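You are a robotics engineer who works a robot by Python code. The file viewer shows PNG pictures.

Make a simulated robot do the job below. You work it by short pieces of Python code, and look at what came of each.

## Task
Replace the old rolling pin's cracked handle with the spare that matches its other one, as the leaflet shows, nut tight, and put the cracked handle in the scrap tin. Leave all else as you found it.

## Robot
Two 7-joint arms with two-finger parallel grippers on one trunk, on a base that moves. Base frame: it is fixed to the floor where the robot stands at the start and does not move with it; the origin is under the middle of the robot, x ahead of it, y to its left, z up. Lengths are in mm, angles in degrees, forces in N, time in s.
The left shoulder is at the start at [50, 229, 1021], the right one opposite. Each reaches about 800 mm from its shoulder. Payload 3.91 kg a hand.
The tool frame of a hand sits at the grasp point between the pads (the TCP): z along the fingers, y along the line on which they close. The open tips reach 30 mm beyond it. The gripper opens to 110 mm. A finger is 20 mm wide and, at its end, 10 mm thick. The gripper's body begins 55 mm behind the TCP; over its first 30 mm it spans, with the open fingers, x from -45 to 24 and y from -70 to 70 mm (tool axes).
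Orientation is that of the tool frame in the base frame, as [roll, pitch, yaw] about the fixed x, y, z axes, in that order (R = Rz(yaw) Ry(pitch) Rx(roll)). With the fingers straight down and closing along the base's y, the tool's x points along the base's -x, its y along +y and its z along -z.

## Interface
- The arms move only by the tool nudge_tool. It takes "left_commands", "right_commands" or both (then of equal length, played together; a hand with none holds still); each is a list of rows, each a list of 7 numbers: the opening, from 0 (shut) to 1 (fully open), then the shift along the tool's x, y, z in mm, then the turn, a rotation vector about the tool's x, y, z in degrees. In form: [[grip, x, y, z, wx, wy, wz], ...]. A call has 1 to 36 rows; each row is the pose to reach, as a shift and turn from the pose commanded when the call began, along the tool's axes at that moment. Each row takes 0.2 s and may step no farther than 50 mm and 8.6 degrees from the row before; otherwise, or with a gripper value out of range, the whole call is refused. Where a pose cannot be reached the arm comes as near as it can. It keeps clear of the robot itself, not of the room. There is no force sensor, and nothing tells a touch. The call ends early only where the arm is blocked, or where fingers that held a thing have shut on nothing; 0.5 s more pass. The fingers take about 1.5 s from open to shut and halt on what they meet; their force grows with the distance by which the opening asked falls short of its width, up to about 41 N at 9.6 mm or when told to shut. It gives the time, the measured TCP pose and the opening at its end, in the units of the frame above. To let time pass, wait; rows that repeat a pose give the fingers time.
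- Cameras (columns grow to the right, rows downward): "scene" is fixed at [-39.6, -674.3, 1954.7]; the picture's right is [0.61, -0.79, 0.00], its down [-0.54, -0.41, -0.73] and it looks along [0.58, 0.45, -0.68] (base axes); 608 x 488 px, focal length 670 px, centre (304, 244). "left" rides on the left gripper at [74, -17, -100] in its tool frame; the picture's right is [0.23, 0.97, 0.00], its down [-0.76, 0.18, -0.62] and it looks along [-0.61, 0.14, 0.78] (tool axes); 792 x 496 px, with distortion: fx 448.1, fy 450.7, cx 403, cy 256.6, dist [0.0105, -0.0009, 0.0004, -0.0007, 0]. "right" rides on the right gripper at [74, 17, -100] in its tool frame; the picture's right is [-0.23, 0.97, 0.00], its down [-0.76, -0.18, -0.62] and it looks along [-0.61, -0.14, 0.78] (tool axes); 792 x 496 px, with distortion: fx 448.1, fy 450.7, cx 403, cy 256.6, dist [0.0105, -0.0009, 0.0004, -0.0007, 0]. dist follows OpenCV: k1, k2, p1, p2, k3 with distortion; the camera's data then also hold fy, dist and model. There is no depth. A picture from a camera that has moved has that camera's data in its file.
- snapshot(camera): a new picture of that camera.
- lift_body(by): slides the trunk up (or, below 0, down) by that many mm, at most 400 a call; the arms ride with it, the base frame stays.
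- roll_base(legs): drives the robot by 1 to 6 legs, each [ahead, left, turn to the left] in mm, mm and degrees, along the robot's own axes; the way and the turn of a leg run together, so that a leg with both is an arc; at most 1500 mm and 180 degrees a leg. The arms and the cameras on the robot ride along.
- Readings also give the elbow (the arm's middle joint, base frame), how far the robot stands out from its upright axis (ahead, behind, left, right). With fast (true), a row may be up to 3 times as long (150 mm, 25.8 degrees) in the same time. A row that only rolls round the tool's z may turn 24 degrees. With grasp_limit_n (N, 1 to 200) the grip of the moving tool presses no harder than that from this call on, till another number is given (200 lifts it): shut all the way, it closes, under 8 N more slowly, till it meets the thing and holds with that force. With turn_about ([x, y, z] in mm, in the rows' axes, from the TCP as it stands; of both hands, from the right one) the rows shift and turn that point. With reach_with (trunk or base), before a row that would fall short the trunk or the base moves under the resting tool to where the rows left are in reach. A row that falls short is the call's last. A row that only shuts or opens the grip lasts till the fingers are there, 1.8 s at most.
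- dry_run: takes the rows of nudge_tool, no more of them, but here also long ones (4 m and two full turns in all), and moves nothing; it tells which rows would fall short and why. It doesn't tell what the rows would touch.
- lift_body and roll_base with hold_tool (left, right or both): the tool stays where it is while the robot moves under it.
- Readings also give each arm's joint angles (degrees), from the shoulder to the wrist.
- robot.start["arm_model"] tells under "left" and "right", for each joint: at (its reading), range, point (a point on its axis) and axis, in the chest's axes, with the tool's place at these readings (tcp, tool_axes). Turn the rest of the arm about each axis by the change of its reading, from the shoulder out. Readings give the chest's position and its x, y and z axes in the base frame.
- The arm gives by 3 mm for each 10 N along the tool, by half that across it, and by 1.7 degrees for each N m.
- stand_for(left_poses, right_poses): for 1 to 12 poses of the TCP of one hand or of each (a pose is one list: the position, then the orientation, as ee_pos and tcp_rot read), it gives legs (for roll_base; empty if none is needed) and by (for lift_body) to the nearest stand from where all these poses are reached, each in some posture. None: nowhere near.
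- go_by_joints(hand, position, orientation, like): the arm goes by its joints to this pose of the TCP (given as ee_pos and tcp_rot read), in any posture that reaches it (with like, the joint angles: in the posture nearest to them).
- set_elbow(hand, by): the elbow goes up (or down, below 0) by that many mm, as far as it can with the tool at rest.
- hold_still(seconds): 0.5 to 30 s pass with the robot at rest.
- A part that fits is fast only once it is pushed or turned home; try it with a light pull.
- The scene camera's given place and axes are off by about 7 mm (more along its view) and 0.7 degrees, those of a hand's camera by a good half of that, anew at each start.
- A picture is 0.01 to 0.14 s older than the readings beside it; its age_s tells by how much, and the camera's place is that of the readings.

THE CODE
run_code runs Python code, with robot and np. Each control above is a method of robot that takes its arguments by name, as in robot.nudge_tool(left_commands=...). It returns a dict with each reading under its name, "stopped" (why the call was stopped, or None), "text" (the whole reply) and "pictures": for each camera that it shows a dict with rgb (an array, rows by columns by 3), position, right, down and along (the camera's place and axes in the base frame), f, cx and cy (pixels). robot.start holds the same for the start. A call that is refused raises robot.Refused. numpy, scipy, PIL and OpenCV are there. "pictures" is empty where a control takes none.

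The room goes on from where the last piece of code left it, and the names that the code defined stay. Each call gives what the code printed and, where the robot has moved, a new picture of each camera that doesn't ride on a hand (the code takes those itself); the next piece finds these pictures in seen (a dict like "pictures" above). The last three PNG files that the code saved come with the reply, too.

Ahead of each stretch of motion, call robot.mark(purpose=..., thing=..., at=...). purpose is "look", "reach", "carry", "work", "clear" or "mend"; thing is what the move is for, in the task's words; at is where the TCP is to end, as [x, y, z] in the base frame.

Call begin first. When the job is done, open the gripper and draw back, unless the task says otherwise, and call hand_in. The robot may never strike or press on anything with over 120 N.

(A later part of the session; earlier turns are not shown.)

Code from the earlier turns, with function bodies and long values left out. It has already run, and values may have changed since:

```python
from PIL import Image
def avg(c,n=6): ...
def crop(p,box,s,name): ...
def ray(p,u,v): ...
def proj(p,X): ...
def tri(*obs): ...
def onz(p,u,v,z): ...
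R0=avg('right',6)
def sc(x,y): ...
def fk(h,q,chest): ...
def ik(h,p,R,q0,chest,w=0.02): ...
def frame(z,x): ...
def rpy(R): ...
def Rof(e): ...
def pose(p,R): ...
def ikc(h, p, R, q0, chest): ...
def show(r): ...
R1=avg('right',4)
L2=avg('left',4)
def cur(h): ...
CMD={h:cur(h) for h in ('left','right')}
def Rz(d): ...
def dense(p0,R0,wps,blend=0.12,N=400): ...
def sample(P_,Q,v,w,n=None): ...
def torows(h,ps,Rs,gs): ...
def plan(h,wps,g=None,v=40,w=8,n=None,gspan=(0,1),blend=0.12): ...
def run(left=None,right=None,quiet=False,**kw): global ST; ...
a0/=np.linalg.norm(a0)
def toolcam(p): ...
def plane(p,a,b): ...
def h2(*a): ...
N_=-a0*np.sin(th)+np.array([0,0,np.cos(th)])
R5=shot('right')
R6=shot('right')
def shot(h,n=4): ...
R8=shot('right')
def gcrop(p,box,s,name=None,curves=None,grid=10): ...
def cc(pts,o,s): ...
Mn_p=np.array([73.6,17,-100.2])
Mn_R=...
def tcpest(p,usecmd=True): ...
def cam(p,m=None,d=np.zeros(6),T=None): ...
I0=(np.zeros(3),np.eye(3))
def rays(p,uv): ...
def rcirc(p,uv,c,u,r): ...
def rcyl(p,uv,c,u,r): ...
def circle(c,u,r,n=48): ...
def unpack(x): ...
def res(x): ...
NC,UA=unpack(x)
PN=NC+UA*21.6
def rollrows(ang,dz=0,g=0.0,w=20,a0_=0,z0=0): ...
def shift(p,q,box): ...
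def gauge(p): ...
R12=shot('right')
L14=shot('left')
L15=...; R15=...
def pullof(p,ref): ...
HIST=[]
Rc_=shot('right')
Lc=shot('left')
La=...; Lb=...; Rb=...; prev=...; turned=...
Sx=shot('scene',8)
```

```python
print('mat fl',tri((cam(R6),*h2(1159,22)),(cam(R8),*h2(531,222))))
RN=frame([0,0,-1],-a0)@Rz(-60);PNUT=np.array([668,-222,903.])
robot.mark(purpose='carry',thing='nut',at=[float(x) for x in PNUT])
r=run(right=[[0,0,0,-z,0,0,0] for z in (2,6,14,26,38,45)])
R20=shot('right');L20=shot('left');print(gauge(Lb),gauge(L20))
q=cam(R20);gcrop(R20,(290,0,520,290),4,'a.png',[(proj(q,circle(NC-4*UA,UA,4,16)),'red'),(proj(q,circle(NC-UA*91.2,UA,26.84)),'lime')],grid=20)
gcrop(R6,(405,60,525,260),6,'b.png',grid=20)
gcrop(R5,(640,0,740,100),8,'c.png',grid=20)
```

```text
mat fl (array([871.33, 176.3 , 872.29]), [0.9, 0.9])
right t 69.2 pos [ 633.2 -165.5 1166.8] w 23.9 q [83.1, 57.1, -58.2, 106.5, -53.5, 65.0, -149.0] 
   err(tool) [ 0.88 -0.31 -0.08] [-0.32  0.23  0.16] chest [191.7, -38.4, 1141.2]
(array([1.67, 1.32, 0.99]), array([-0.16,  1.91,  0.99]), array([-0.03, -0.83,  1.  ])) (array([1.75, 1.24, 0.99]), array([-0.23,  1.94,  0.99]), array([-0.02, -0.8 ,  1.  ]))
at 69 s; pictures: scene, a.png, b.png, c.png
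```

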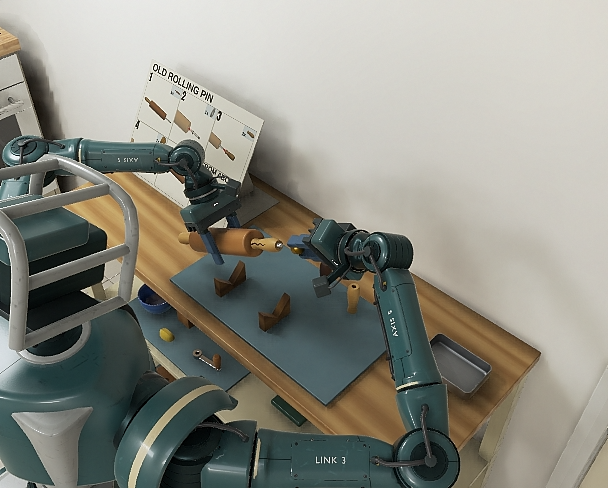

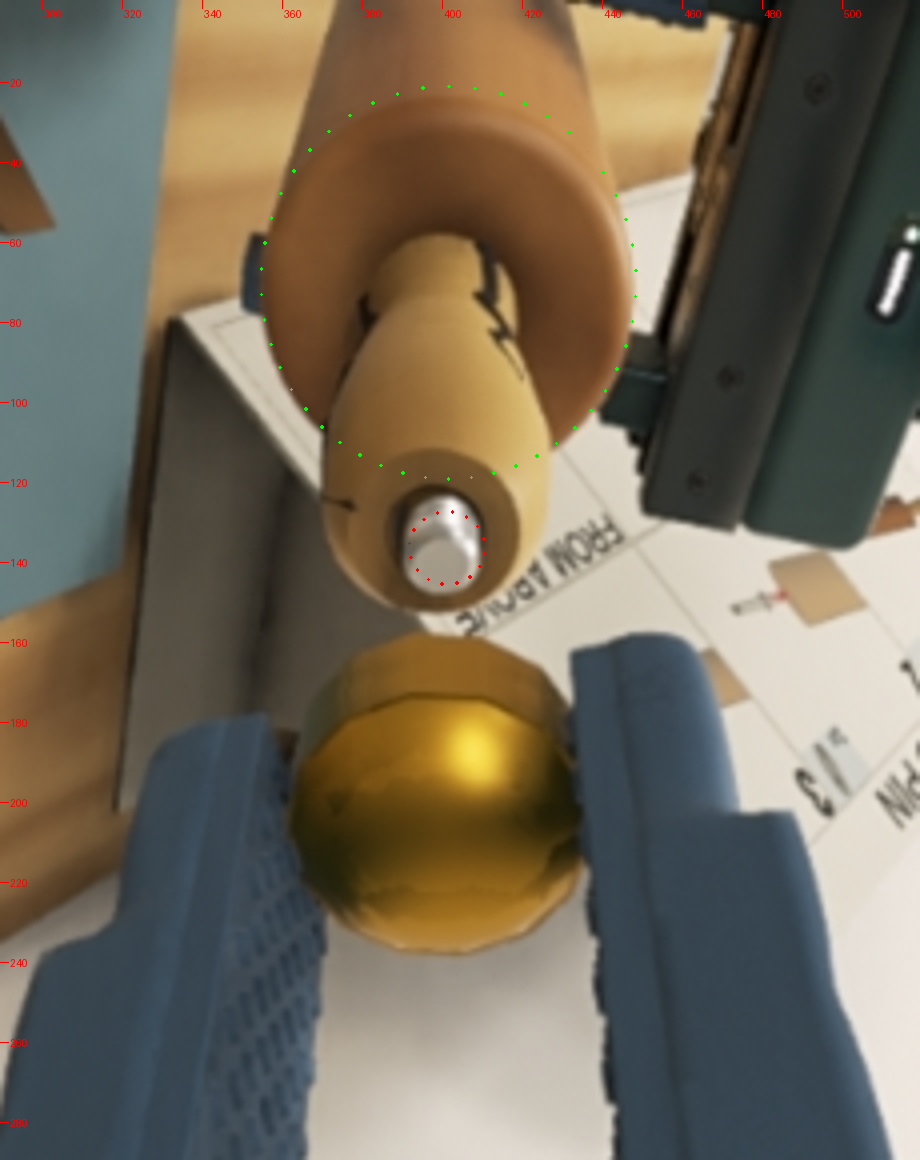

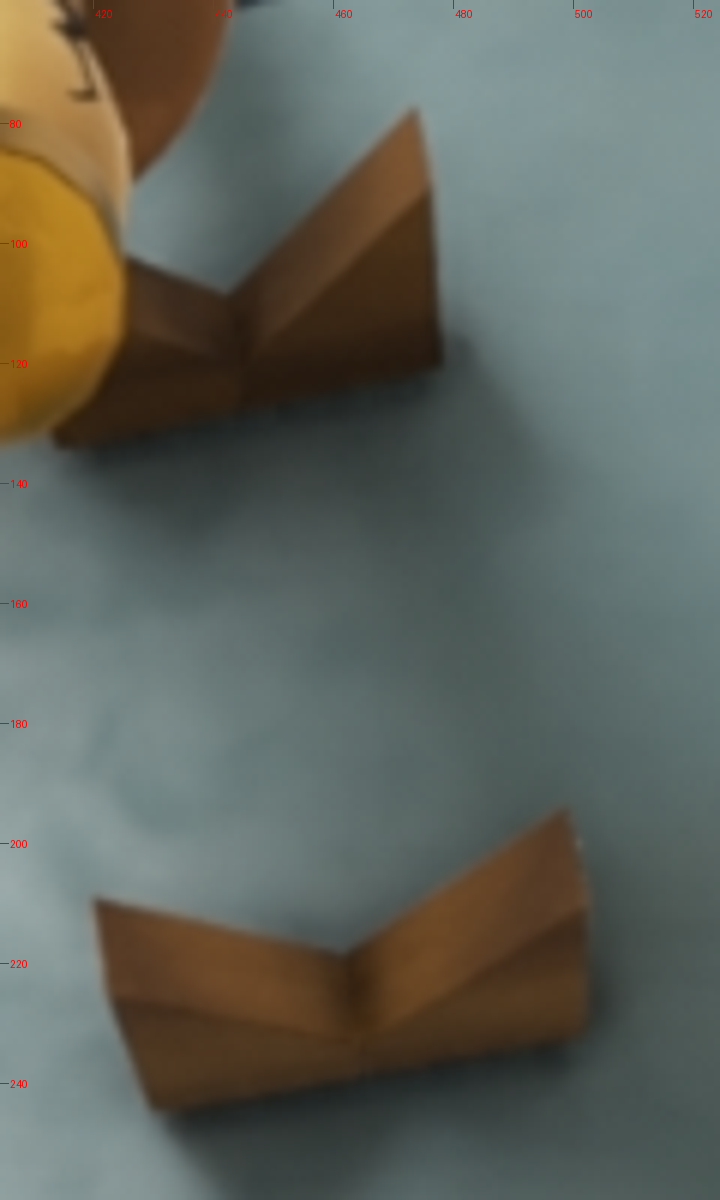

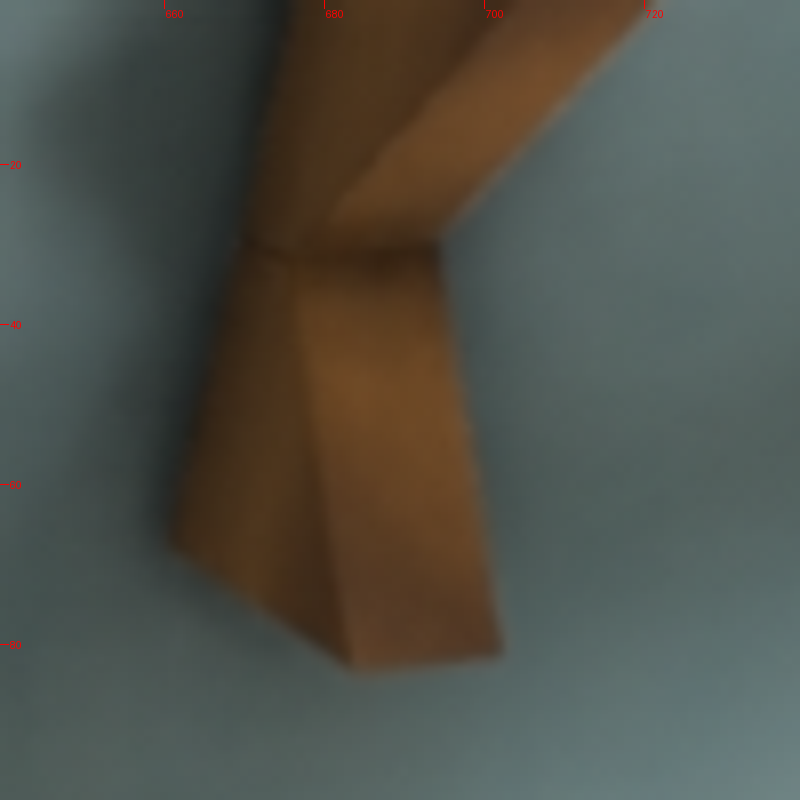

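```python
print('cradle foot',tri((cam(R6),*cc((585,1035),(405,60),6)),(cam(R5),*cc((168,545),(640,0),8))))
print('cradle top',tri((cam(R6),*cc((567,805),(405,60),6)),(cam(R5),*cc((505,657),(640,0),8))))
p0,R0_=CMD['right']
rows=plan('right',[(PNUT+[0,0,85],RN),(PNUT+[0,0,15],RN)],v=35,w=8,blend=0.25);print(len(rows))
d=robot.dry_run(right_commands=rows)['text'];print(d)
if 'every row' in d:
    r=run(right=rows)
    R21=shot('right');crop(R21,(0,0,792,496),2,'right.png');print(shift(R20,R21,(370,160,430,240)))
```

```text
cradle foot (array([703.55, -68.  , 868.5 ]), [0.1, 0.1])
cradle top (array([705.12, -51.86, 921.15]), [0.0, 0.0])
14
every row is in reach
right t 72.5 pos [ 667.5 -223.   918.6] w 23.9 q [86.6, 42.0, -91.5, 98.3, -93.1, 86.6, -87.2] 
   err(tool) [-0.19 -1.1  -0.6 ] [-0.1   0.1  -0.01] chest [191.6, -38.4, 1141.4]
[-1.47  0.68  0.6 ]
at 72 s; pictures: scene, right.png
```

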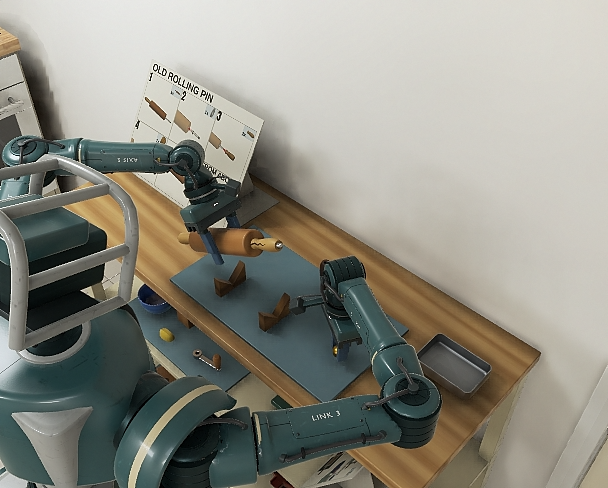

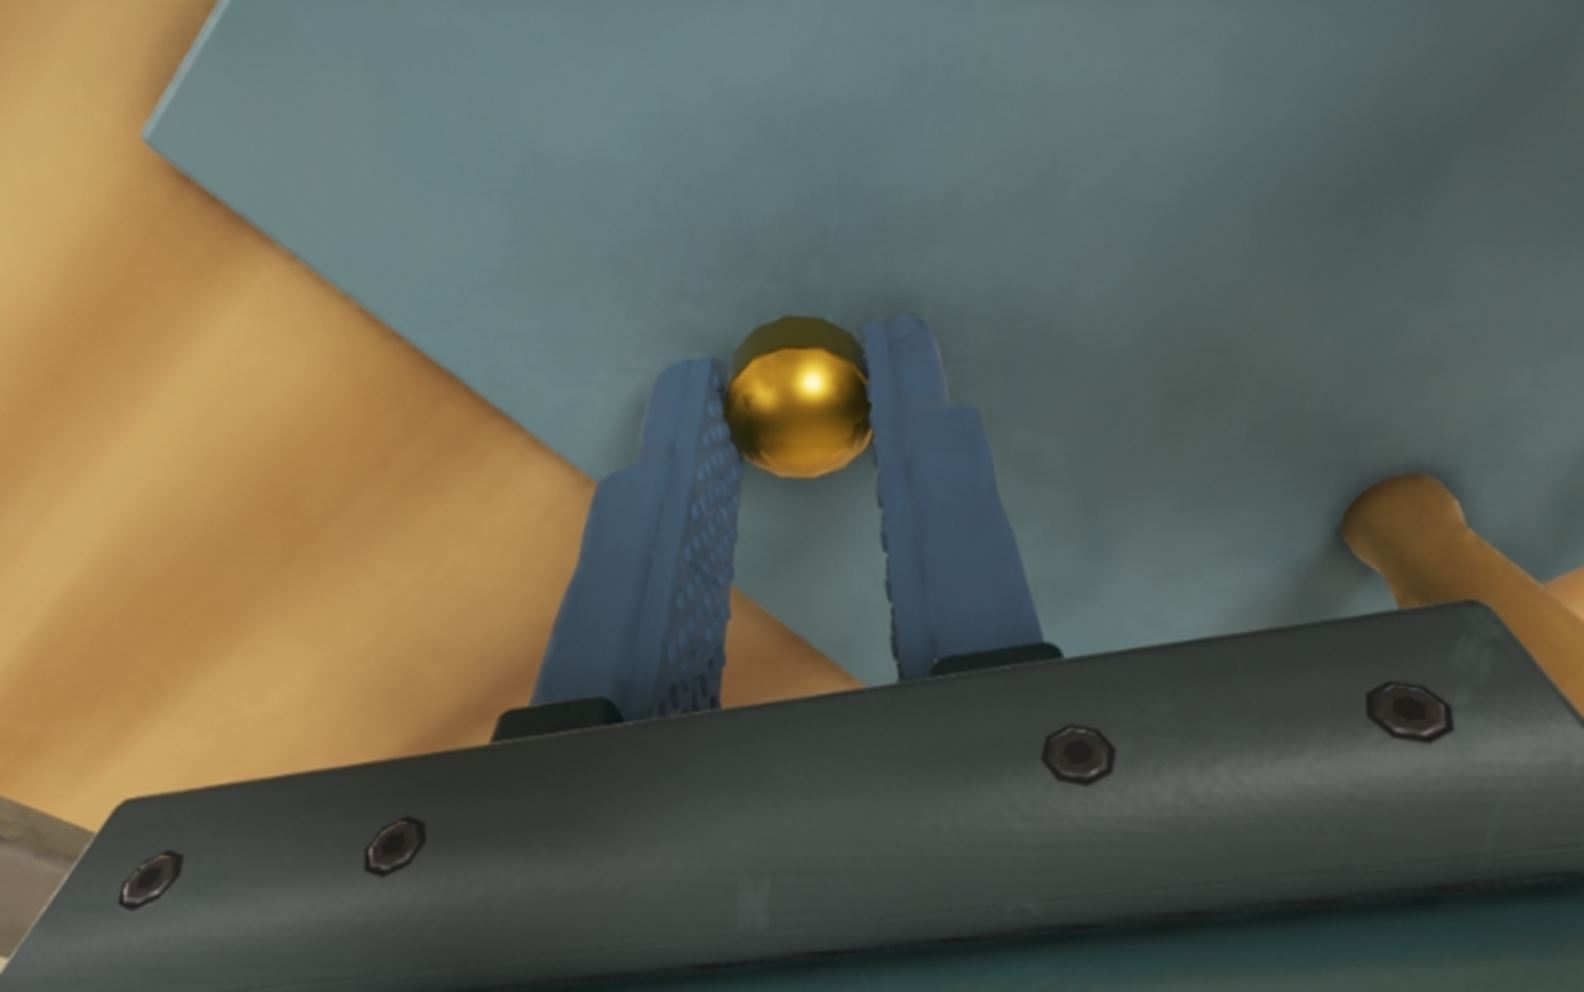

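```python
def addtcp(p,t=None):
    Rc=np.stack([p['right'],p['down'],p['along']],1);Rt_=Rc@Mn_R.T;p['tcp']=(p['position']-Rt_@Mn_p,Rt_) if t is None else t
addtcp(R0,(np.array(robot.start['right_ee_pos']),Rof(robot.start['right_tcp_rot'])));addtcp(R1)
a=gcrop(R0,(440,195,480,235),12);b=gcrop(R21,(55,50,95,90),12)
uv=proj(cam(R1),[562,-268,871])[0];print(uv);bx=(int(uv[0])-20,int(uv[1])-20,int(uv[0])+20,int(uv[1])+20);print(bx);c=gcrop(R1,bx,12)
def hcat(ims,name):
    o=Image.new('RGB',(sum(i.width for i in ims),max(i.height for i in ims)));x=0
    for i in ims:o.paste(i,(x,0));x+=i.width
    o.save(name)
hcat([a,b,c],'a.png')
print(tri((cam(R0),456.5,210.5),(cam(R21),*h2(149,141))))
for z in (868,870,872,874):
    print(z,[onz(cam(R21),*h2(*p),z) for p in ((149,141),(590,480),(860,682))],[onz(cam(R5),*p,z) for p in ((464.3,201.5),(457,2))])
```

```text
[443.96 158.65]
(423, 138, 463, 178)
(array([ 564.34, -267.  ,  864.01]), [0.9, 0.9])
868 [array([ 566.08, -265.25,  868.  ]), array([ 655.88, -276.45,  868.  ]), array([ 741.4 , -285.57,  868.  ])] [array([ 821.16, -293.07,  868.  ]), array([ 595.39, -268.94,  868.  ])]
870 [array([ 566.76, -263.89,  870.  ]), array([ 655.37, -274.95,  870.  ]), array([ 739.75, -283.94,  870.  ])] [array([ 819.89, -293.1 ,  870.  ]), array([ 595.03, -269.07,  870.  ])]
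872 [array([ 567.44, -262.53,  872.  ]), array([ 654.86, -273.44,  872.  ]), array([ 738.11, -282.31,  872.  ])] [array([ 818.62, -293.14,  872.  ]), array([ 594.67, -269.2 ,  872.  ])]
874 [array([ 568.12, -261.17,  874.  ]), array([ 654.35, -271.93,  874.  ]), array([ 736.46, -280.68,  874.  ])] [array([ 817.35, -293.17,  874.  ]), array([ 594.3 , -269.33,  874.  ])]
at 72 s; pictures: a.png
```

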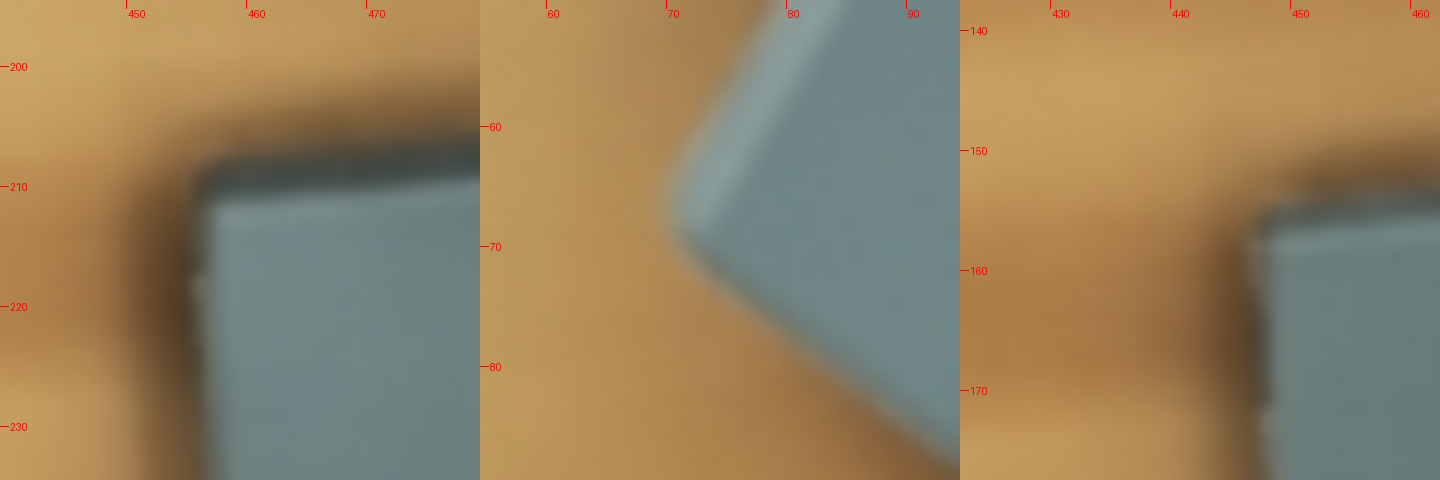

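```python
r=run(right=[[0,0,0,z,0,0,0] for z in (4,9,13,16,18,19)])
R22=shot('right');crop(R22,(0,0,792,496),2,'right.png');print(shift(R21,R22,(370,160,430,240)))
X=onz(cam(R21),74,70.3,869)
for dz in (15,17,19): 
    t,R=tcpest(R21);print(dz,proj(cam(R21,T=(t-[0,0,dz],R)),X))
gcrop(R22,(10,65,60,115),12,'a.png')
```

```text
right t 73.9 pos [ 668.  -222.2  900.2] w 23.9 q [84.8, 41.7, -92.3, 97.7, -94.7, 84.8, -87.3] 
   err(tool) [-0.12 -0.16 -1.2 ] [-0.1  -0.    0.09] chest [191.6, -38.4, 1141.4]
[-0.2  -0.11  0.99]
15 [[44.59 85.7 ]]
17 [[40.26 87.96]]
19 [[35.83 90.28]]
at 74 s; pictures: scene, right.png, a.png
```

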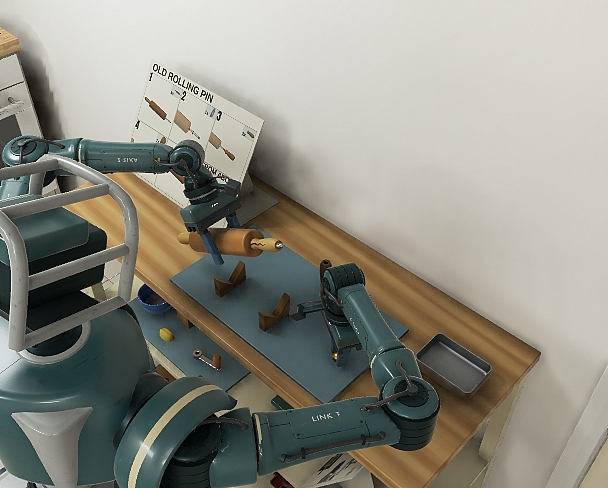

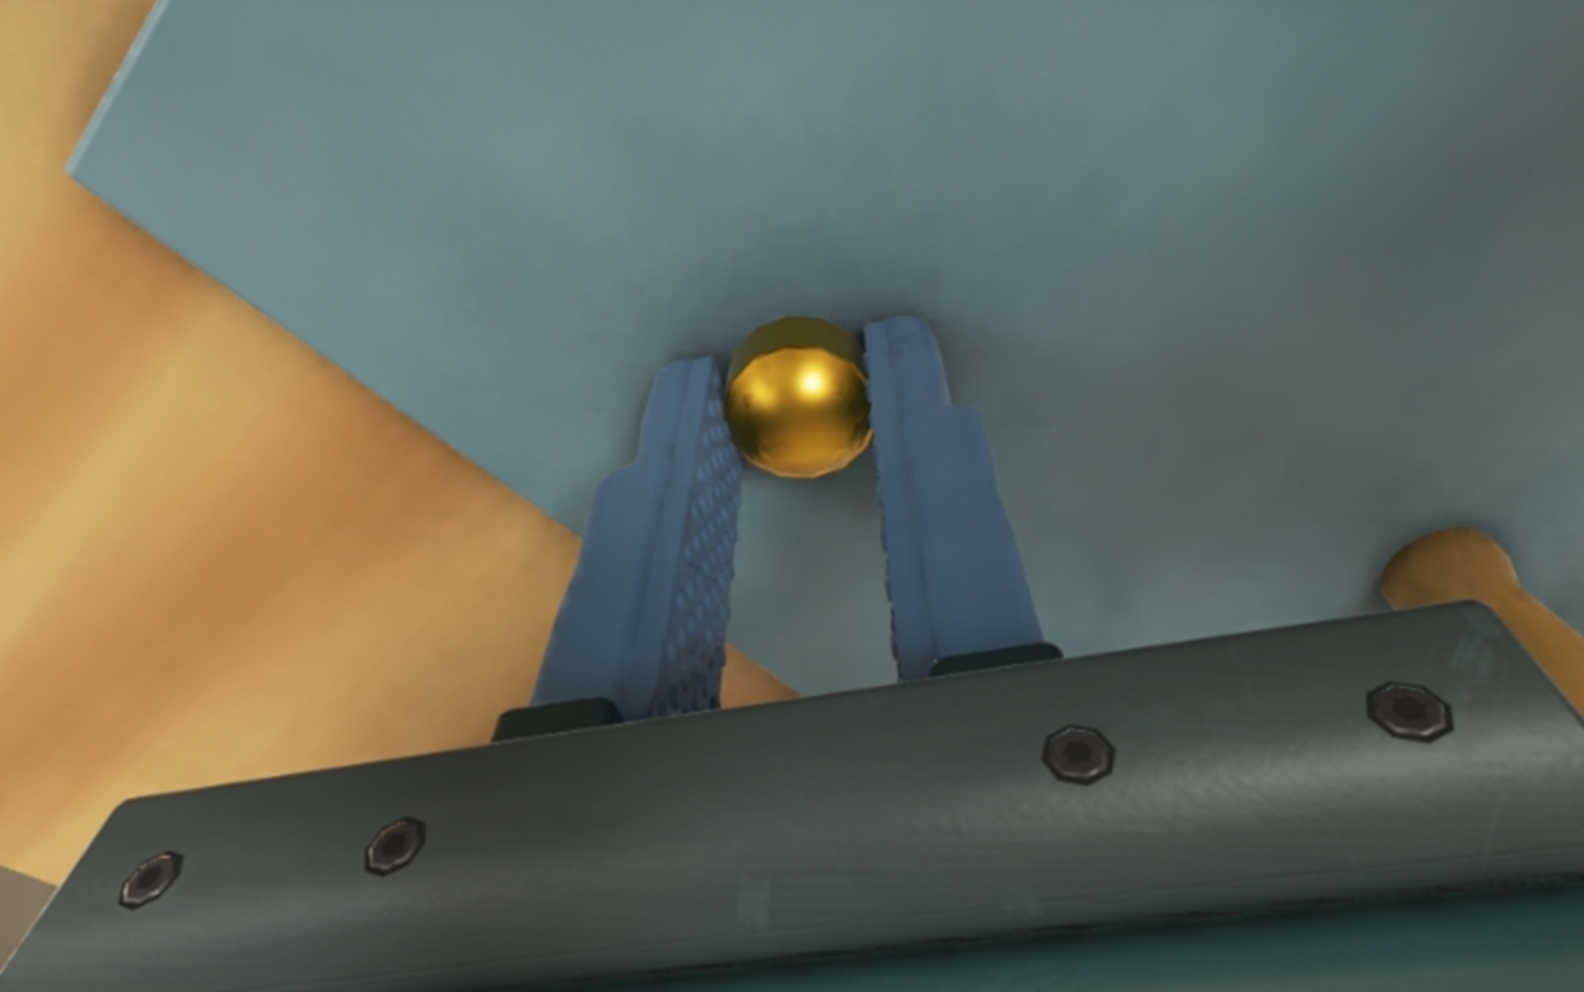

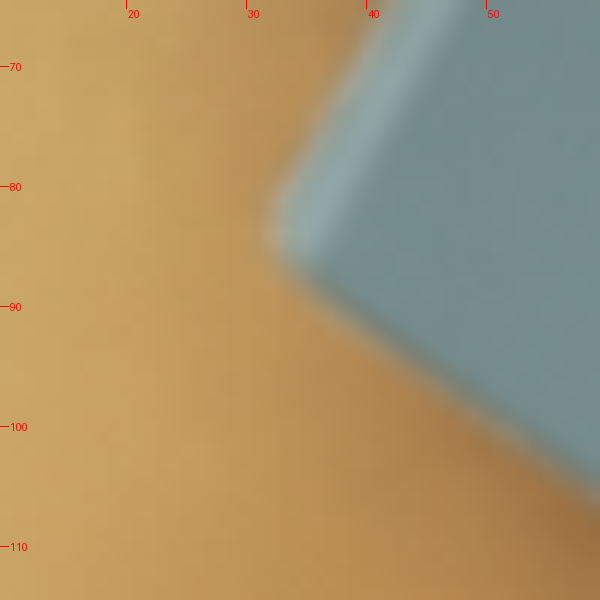

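```python
r=run(right=[[0,0,0,2,0,0,0]])
R23=shot('right');print('corner',shift(R22,R23,(15,65,70,115)),'spare',shift(R22,R23,(685,255,770,295)),'nut',shift(R22,R23,(370,160,430,240)))
robot.mark(purpose='clear',thing='nut',at=[668,-222,960])
r=run(right=[[0.42,0,0,0,0,0,0]])
R24=shot('right');print('corner',shift(R22,R24,(15,65,70,115)),'spare',shift(R22,R24,(685,255,770,295)),'nut',shift(R22,R24,(370,160,430,240)))
hcat([gcrop(R23,(290,130,520,290),3,grid=20),gcrop(R24,(290,130,520,290),3,grid=20)],'a.png')
NUTPOSE=CMD['right']
```

```text
right t 74.3 pos [ 668.  -222.1  900.1] w 23.9 q [84.8, 41.6, -92.3, 97.5, -94.6, 84.8, -87.5] 
   err(tool) [-0.06 -0.08 -3.1 ] [ 0.   -0.   -0.01] chest [190.3, -39.8, 1142.1]
corner [0.15 0.09 1.  ] spare [-0.06  0.48  0.99] nut [-0.01 -0.01  1.  ]
right t 75.1 pos [ 669.4 -220.6  899.5] w 45.3 q [84.7, 41.4, -92.3, 97.4, -94.7, 84.6, -87.5] 
   err(tool) [-0.3   1.96 -2.5 ] [-0.2   0.1  -0.01] chest [190.8, -39.6, 1142.0]
corner [3.14 3.61 0.98] spare [6.42 1.43 0.99] nut [5.4  1.93 0.96]
at 75 s; pictures: scene, a.png
```

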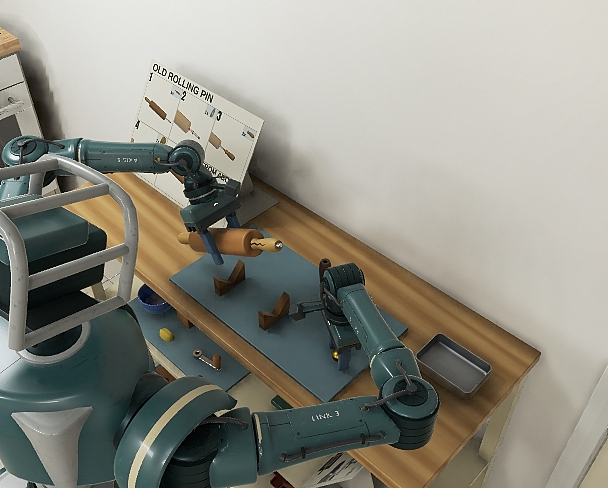

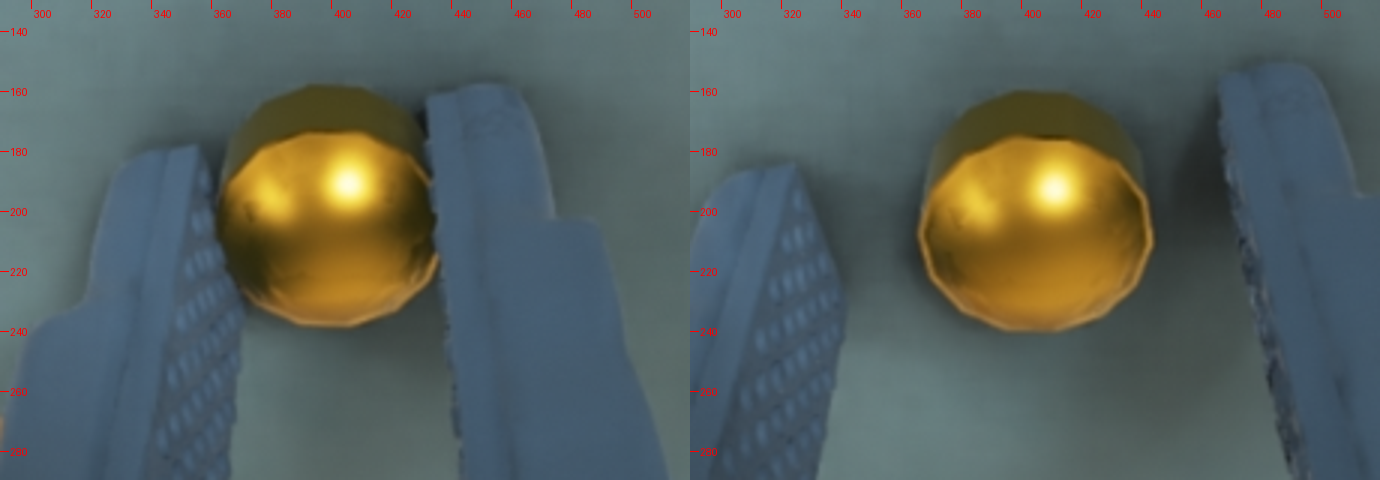

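```python
NA=N_-UA*(N_@UA);NA/=np.linalg.norm(NA)
al=np.radians(55)
zH=-UA*np.cos(al)-NA*np.sin(al);RH=frame(zH,-UA)
G=NC-UA*31+NA*0.5;PH=G-zH*19.5
rows=plan('right',[([668,-222,965],RN),([634,-205,1105],RH),(PH+UA*55,RH),(PH,RH)],g=0.46,v=36,w=8,blend=0.16);print(len(rows),PH)
d=robot.dry_run(right_commands=rows)['text'];print(d)
if 'every row' in d:
    robot.mark(purpose='reach',thing='cracked handle',at=[float(x) for x in PH])
    r=run(right=rows)
    R25=shot('right');L25=shot('left');print(gauge(L25));q=cam(R25)
    gcrop(R25,(0,0,792,496),2,'right.png',[(proj(q,circle(G,UA,13,24)),'red'),(proj(q,circle(NC-UA*91.2,UA,26.84)),'lime')],grid=0)
```

```text
15 [ 644.26  -75.79 1134.16]
every row is in reach
right t 78.6 pos [ 643.   -74.8 1134.3] w 48.5 q [109.1, 19.7, -82.3, 85.8, -71.4, 100.3, -13.6] 
   err(tool) [ 0.85 -1.36 -0.07] [ 0.24 -0.08  0.05] chest [190.8, -40.1, 1141.8]
(array([-2.04,  6.58,  0.99]), array([-0.12,  1.74,  0.99]), array([ 0.04, -0.7 ,  1.  ]))
at 79 s; pictures: scene, right.png
```

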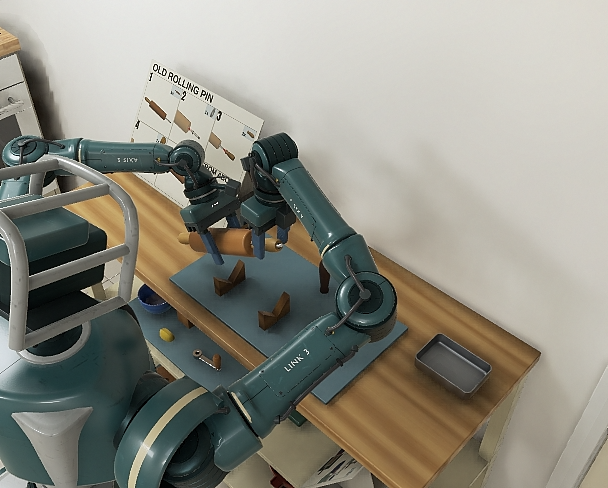

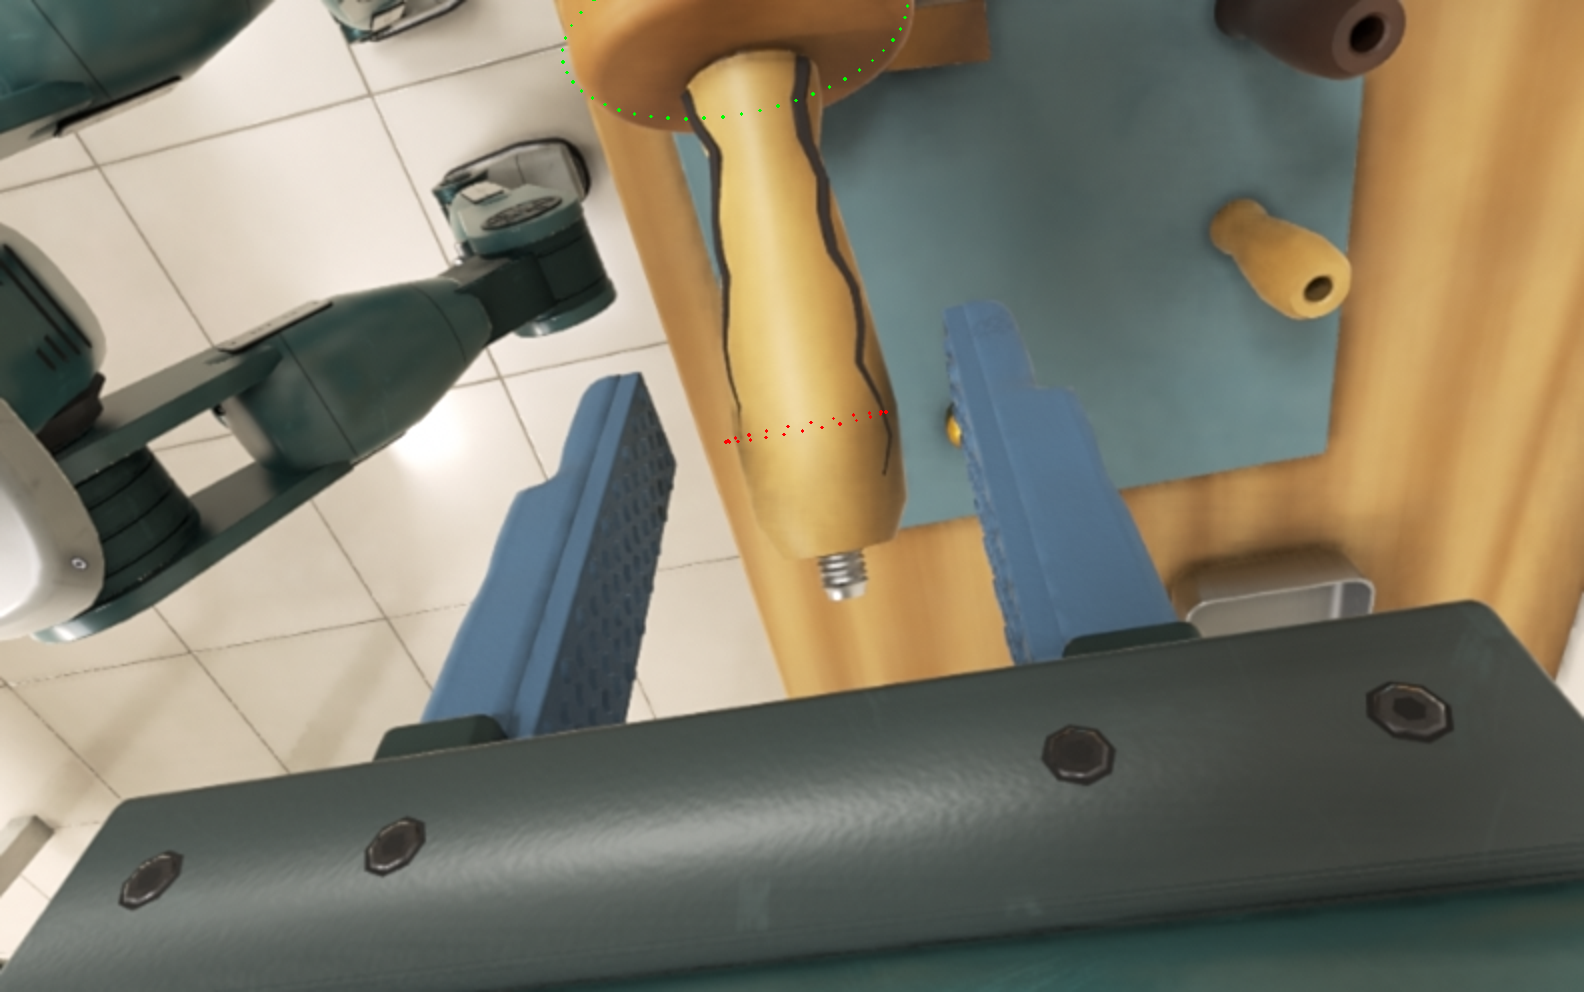

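```python
qt=cam(R25,T=I0);R_=CMD['right'][1];ut=R_.T@UA
gcrop(R25,(310,0,480,310),4,'a.png',[(proj(qt,[np.array([0,0,19.5])+ut*t for t in range(-55,31,5)]),'red')],grid=20)
gcrop(R25,(595,90,690,170),10,'b.png',grid=10)
print('spare top',tri((cam(R25),*h2(1317,289)),(L2,9,29.5)), onz(cam(R25),*h2(1317,289),945))
print('mat fr',tri((cam(R25),*h2(1326,453)),(cam(R5),464.3,201.5)))
crop(L25,(0,0,792,496),1,'c.png')
```

```text
spare top (array([ 780.35, -151.31,  972.09]), [0.5, 0.5]) [ 790.88 -165.31  945.  ]
mat fr (array([ 825.  , -293.14,  863.18]), [0.7, 0.7])
at 79 s; pictures: a.png, b.png, c.png
```

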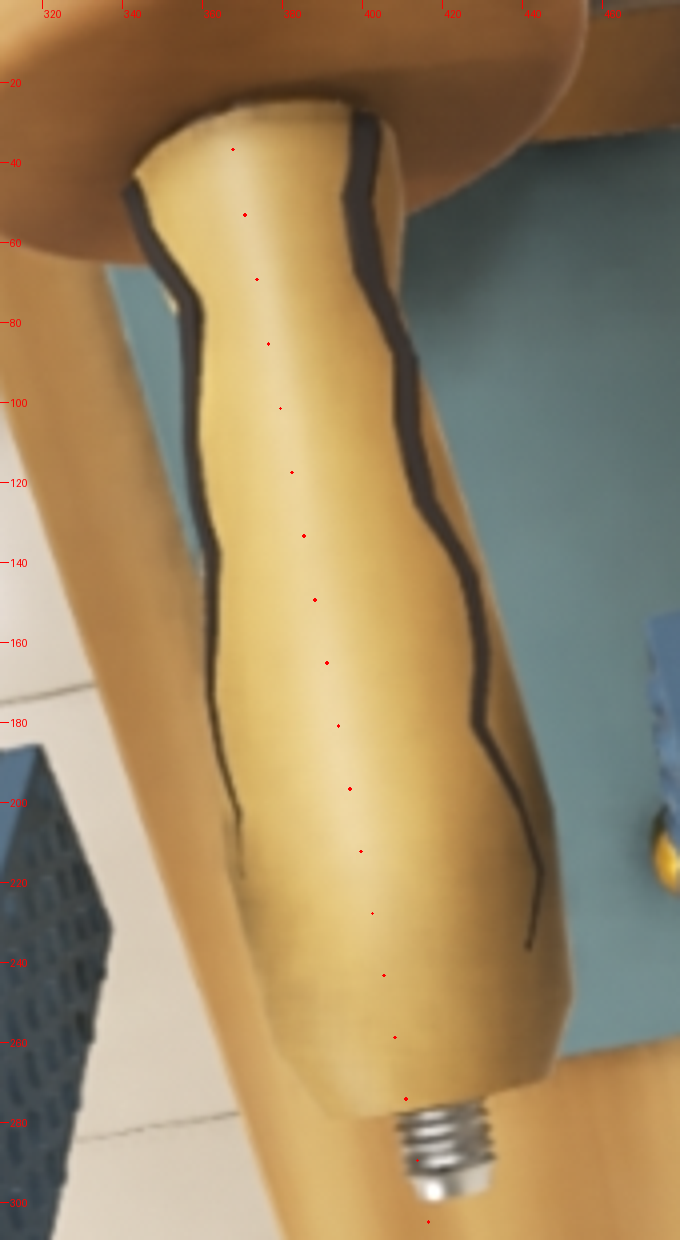

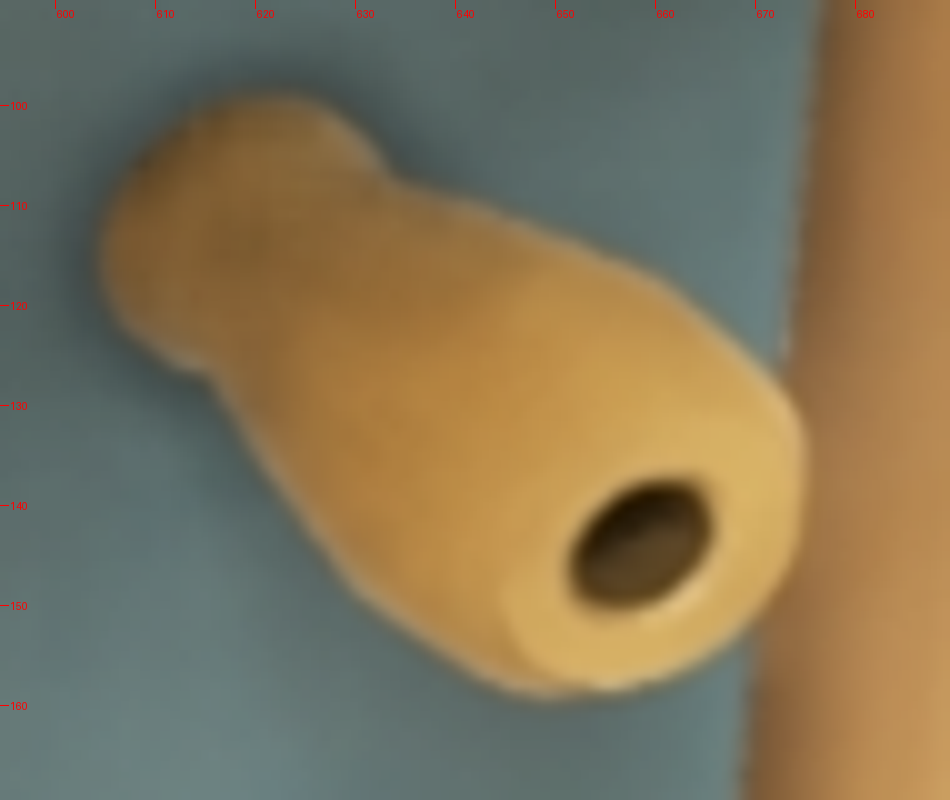

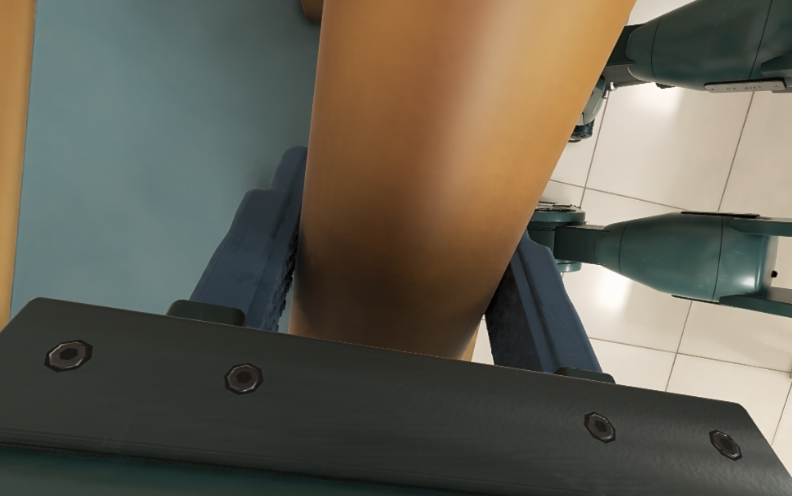

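```python
p0,R_=CMD['right'];p1=p0+R_[:,1]*2.2+UA*3
rows=torows('right',[p1,p1],[R_,R_],[0.36,0])
r=run(right=rows)
R26=shot('right');L26=shot('left');print(gauge(L26))
robot.mark(purpose='work',thing='cracked handle',at=[float(x) for x in p1+UA*105])
ds=[2,6,12,20,30]
r=run(right=torows('right',[p1+UA*d for d in ds],[R_]*len(ds),[0]*len(ds)))
R27=shot('right');L27=shot('left');print(gauge(L27),shift(R26,R27,(355,80,440,200)))
hcat([gcrop(R26,(290,0,520,320),3,grid=20),gcrop(R27,(290,0,520,320),3,grid=20)],'a.png')
Sx=shot('scene',8);gcrop(Sx,(225,210,315,270),12,'c.png')
```

```text
right t 79.4 pos [ 646.   -79.1 1136.5] w 24.4 q [109.1, 20.1, -82.3, 85.5, -71.4, 100.5, -14.2] 
   err(tool) [-0.43 -0.08 -0.87] [ 0.34 -0.08  0.05] chest [191.6, -38.3, 1140.2]
(array([-1.82,  5.89,  0.99]), array([-0.32,  2.04,  0.99]), array([ 0.04, -0.66,  1.  ]))
right t 80.8 pos [ 643.  -105.3 1151.5] w 24.4 q [110.2, 23.9, -81.1, 87.1, -70.3, 102.8, -15.6] 
   err(tool) [-0.85 -0.04 -0.85] [0.14 0.02 0.05] chest [191.5, -38.5, 1140.2]
(array([-1.88,  6.86,  0.99]), array([-0.21,  1.96,  0.99]), array([-0.22, -0.77,  1.  ])) [-0.01 -0.12  1.  ]
at 81 s; pictures: scene, a.png, c.png
```

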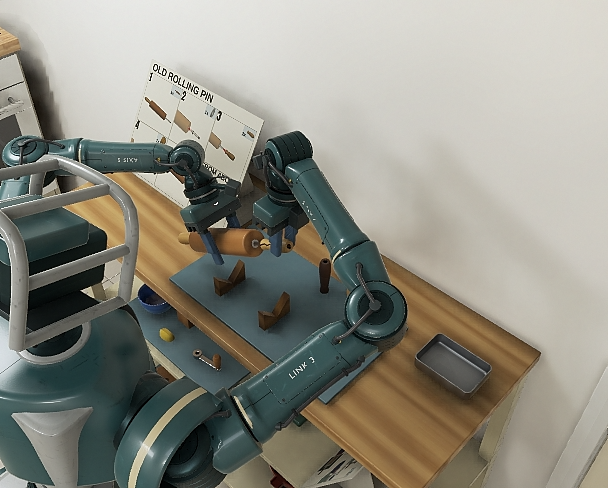

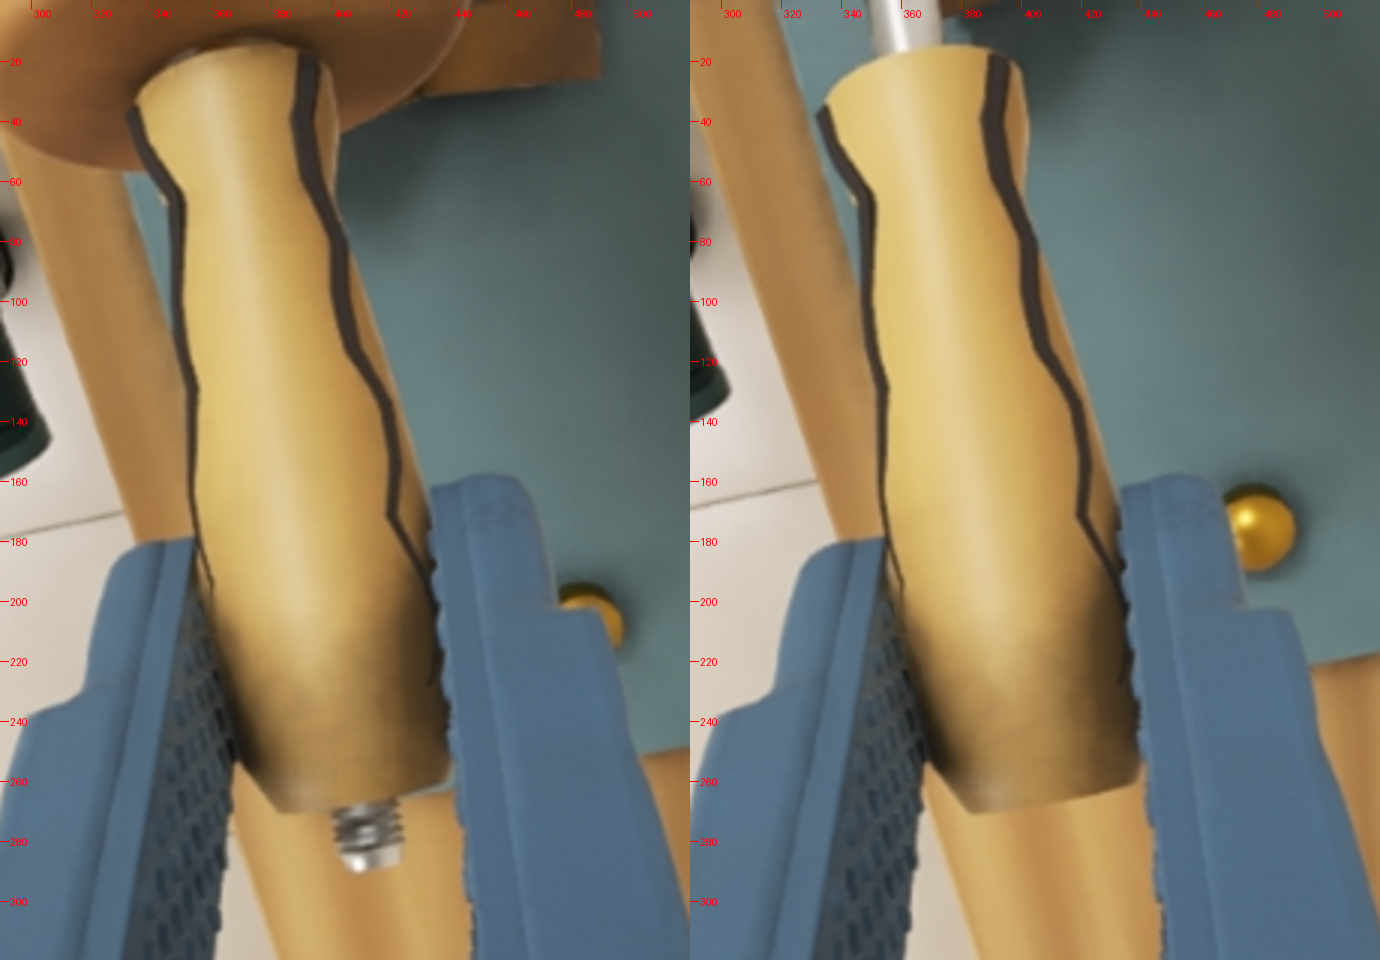

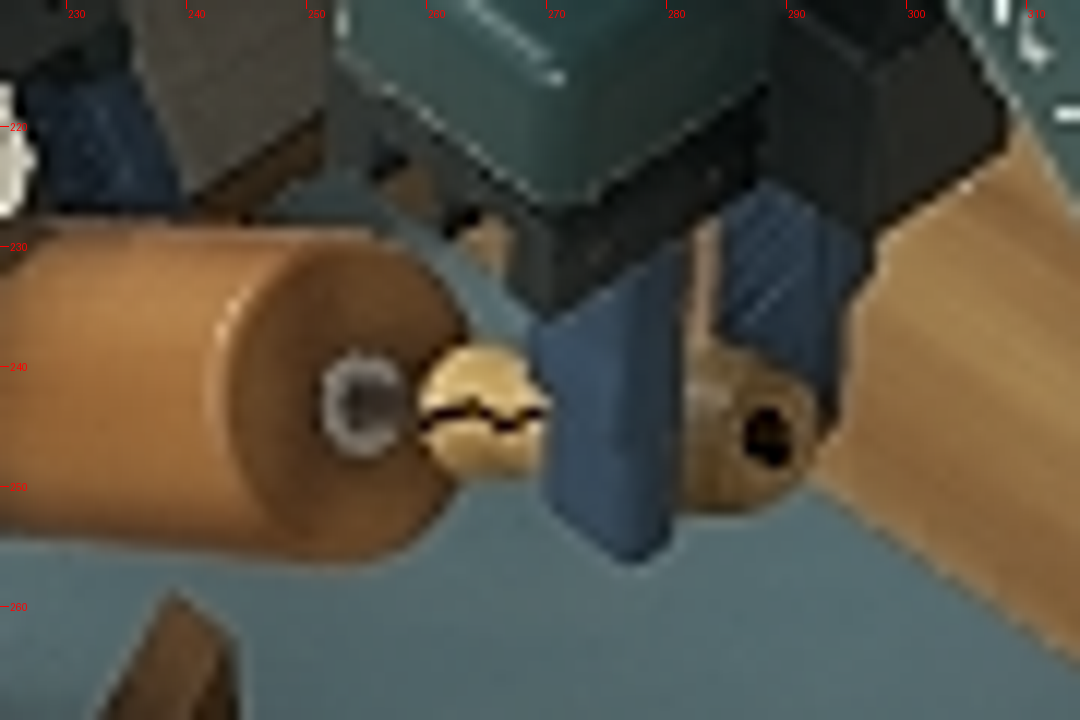

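```python
q=cam(R5)
cs=np.array([onz(q,*uv,894) for uv in ((420,229.5),(324,238.5),(308.5,178.5),(415,167.5))]);print(cs,cs.mean(0))
TC=cs.mean(0);ta=(cs[1]+cs[2]-cs[0]-cs[3]);ta/=np.linalg.norm(ta);print(ta)
zT=-ta*np.cos(al)-np.array([0,0,1.])*np.sin(al);RT=frame(zT,-ta)
GT=np.r_[(TC+ta*15)[:2],881];PT=GT-zT*19.5;print(PT)
robot.mark(purpose='carry',thing='cracked handle',at=[float(x) for x in PT])
ds=[36,47,61,76,92,108]
ps,Rs=sample(*dense(p1+UA*108,R_,[(p1+UA*150,R_),(PT+[0,0,130],RT),(PT+[0,0,60],RT)],0.25),36,8)
ps=[p1+UA*d for d in ds]+list(ps);Rs=[R_]*len(ds)+list(Rs)
rows=torows('right',ps,Rs,[0]*len(ps));print(np.array(ps))
d=robot.dry_run(right_commands=rows)['text'];print(d)
if 'every row' in d:
    r=run(right=rows)
    R28=shot('right');crop(R28,(0,0,792,496),2,'right.png')
```

```text
[[ 833.49 -354.71  894.  ]
 [ 819.9  -479.49  894.  ]
 [ 732.84 -468.6   894.  ]
 [ 746.54 -343.04  894.  ]] [ 783.19 -411.46  894.  ]
[-0.11 -0.99  0.  ]
[ 780.35 -437.49  896.97]
[[ 642.54 -109.55 1153.74]
 [ 641.44 -119.   1159.26]
 [ 640.04 -131.02 1166.29]
 [ 638.54 -143.91 1173.81]
 [ 636.94 -157.66 1181.84]
 [ 635.34 -171.41 1189.87]
 [ 635.95 -184.38 1193.62]
 [ 640.26 -210.76 1195.69]
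 [ 652.42 -239.9  1184.56]
 [ 667.6  -263.69 1166.  ]
 [ 682.87 -287.22 1147.17]
 [ 698.14 -310.76 1128.35]
 [ 713.41 -334.29 1109.52]
 [ 728.68 -357.83 1090.69]
 [ 743.94 -381.37 1071.87]
 [ 759.11 -404.74 1052.78]
 [ 771.62 -424.03 1028.22]
 [ 778.79 -435.08  997.3 ]
 [ 780.35 -437.49  970.49]
 [ 780.35 -437.49  956.97]]
every row is in reach
right t 85.2 pos [ 781.  -438.7  956.4] w 24.4 q [85.2, 43.9, -84.7, 33.1, -59.0, 91.2, -95.0] 
   err(tool) [-1.26  0.77 -0.18] [ 0.03 -0.3  -0.18] chest [191.9, -38.8, 1140.2]
at 85 s; pictures: scene, right.png
```

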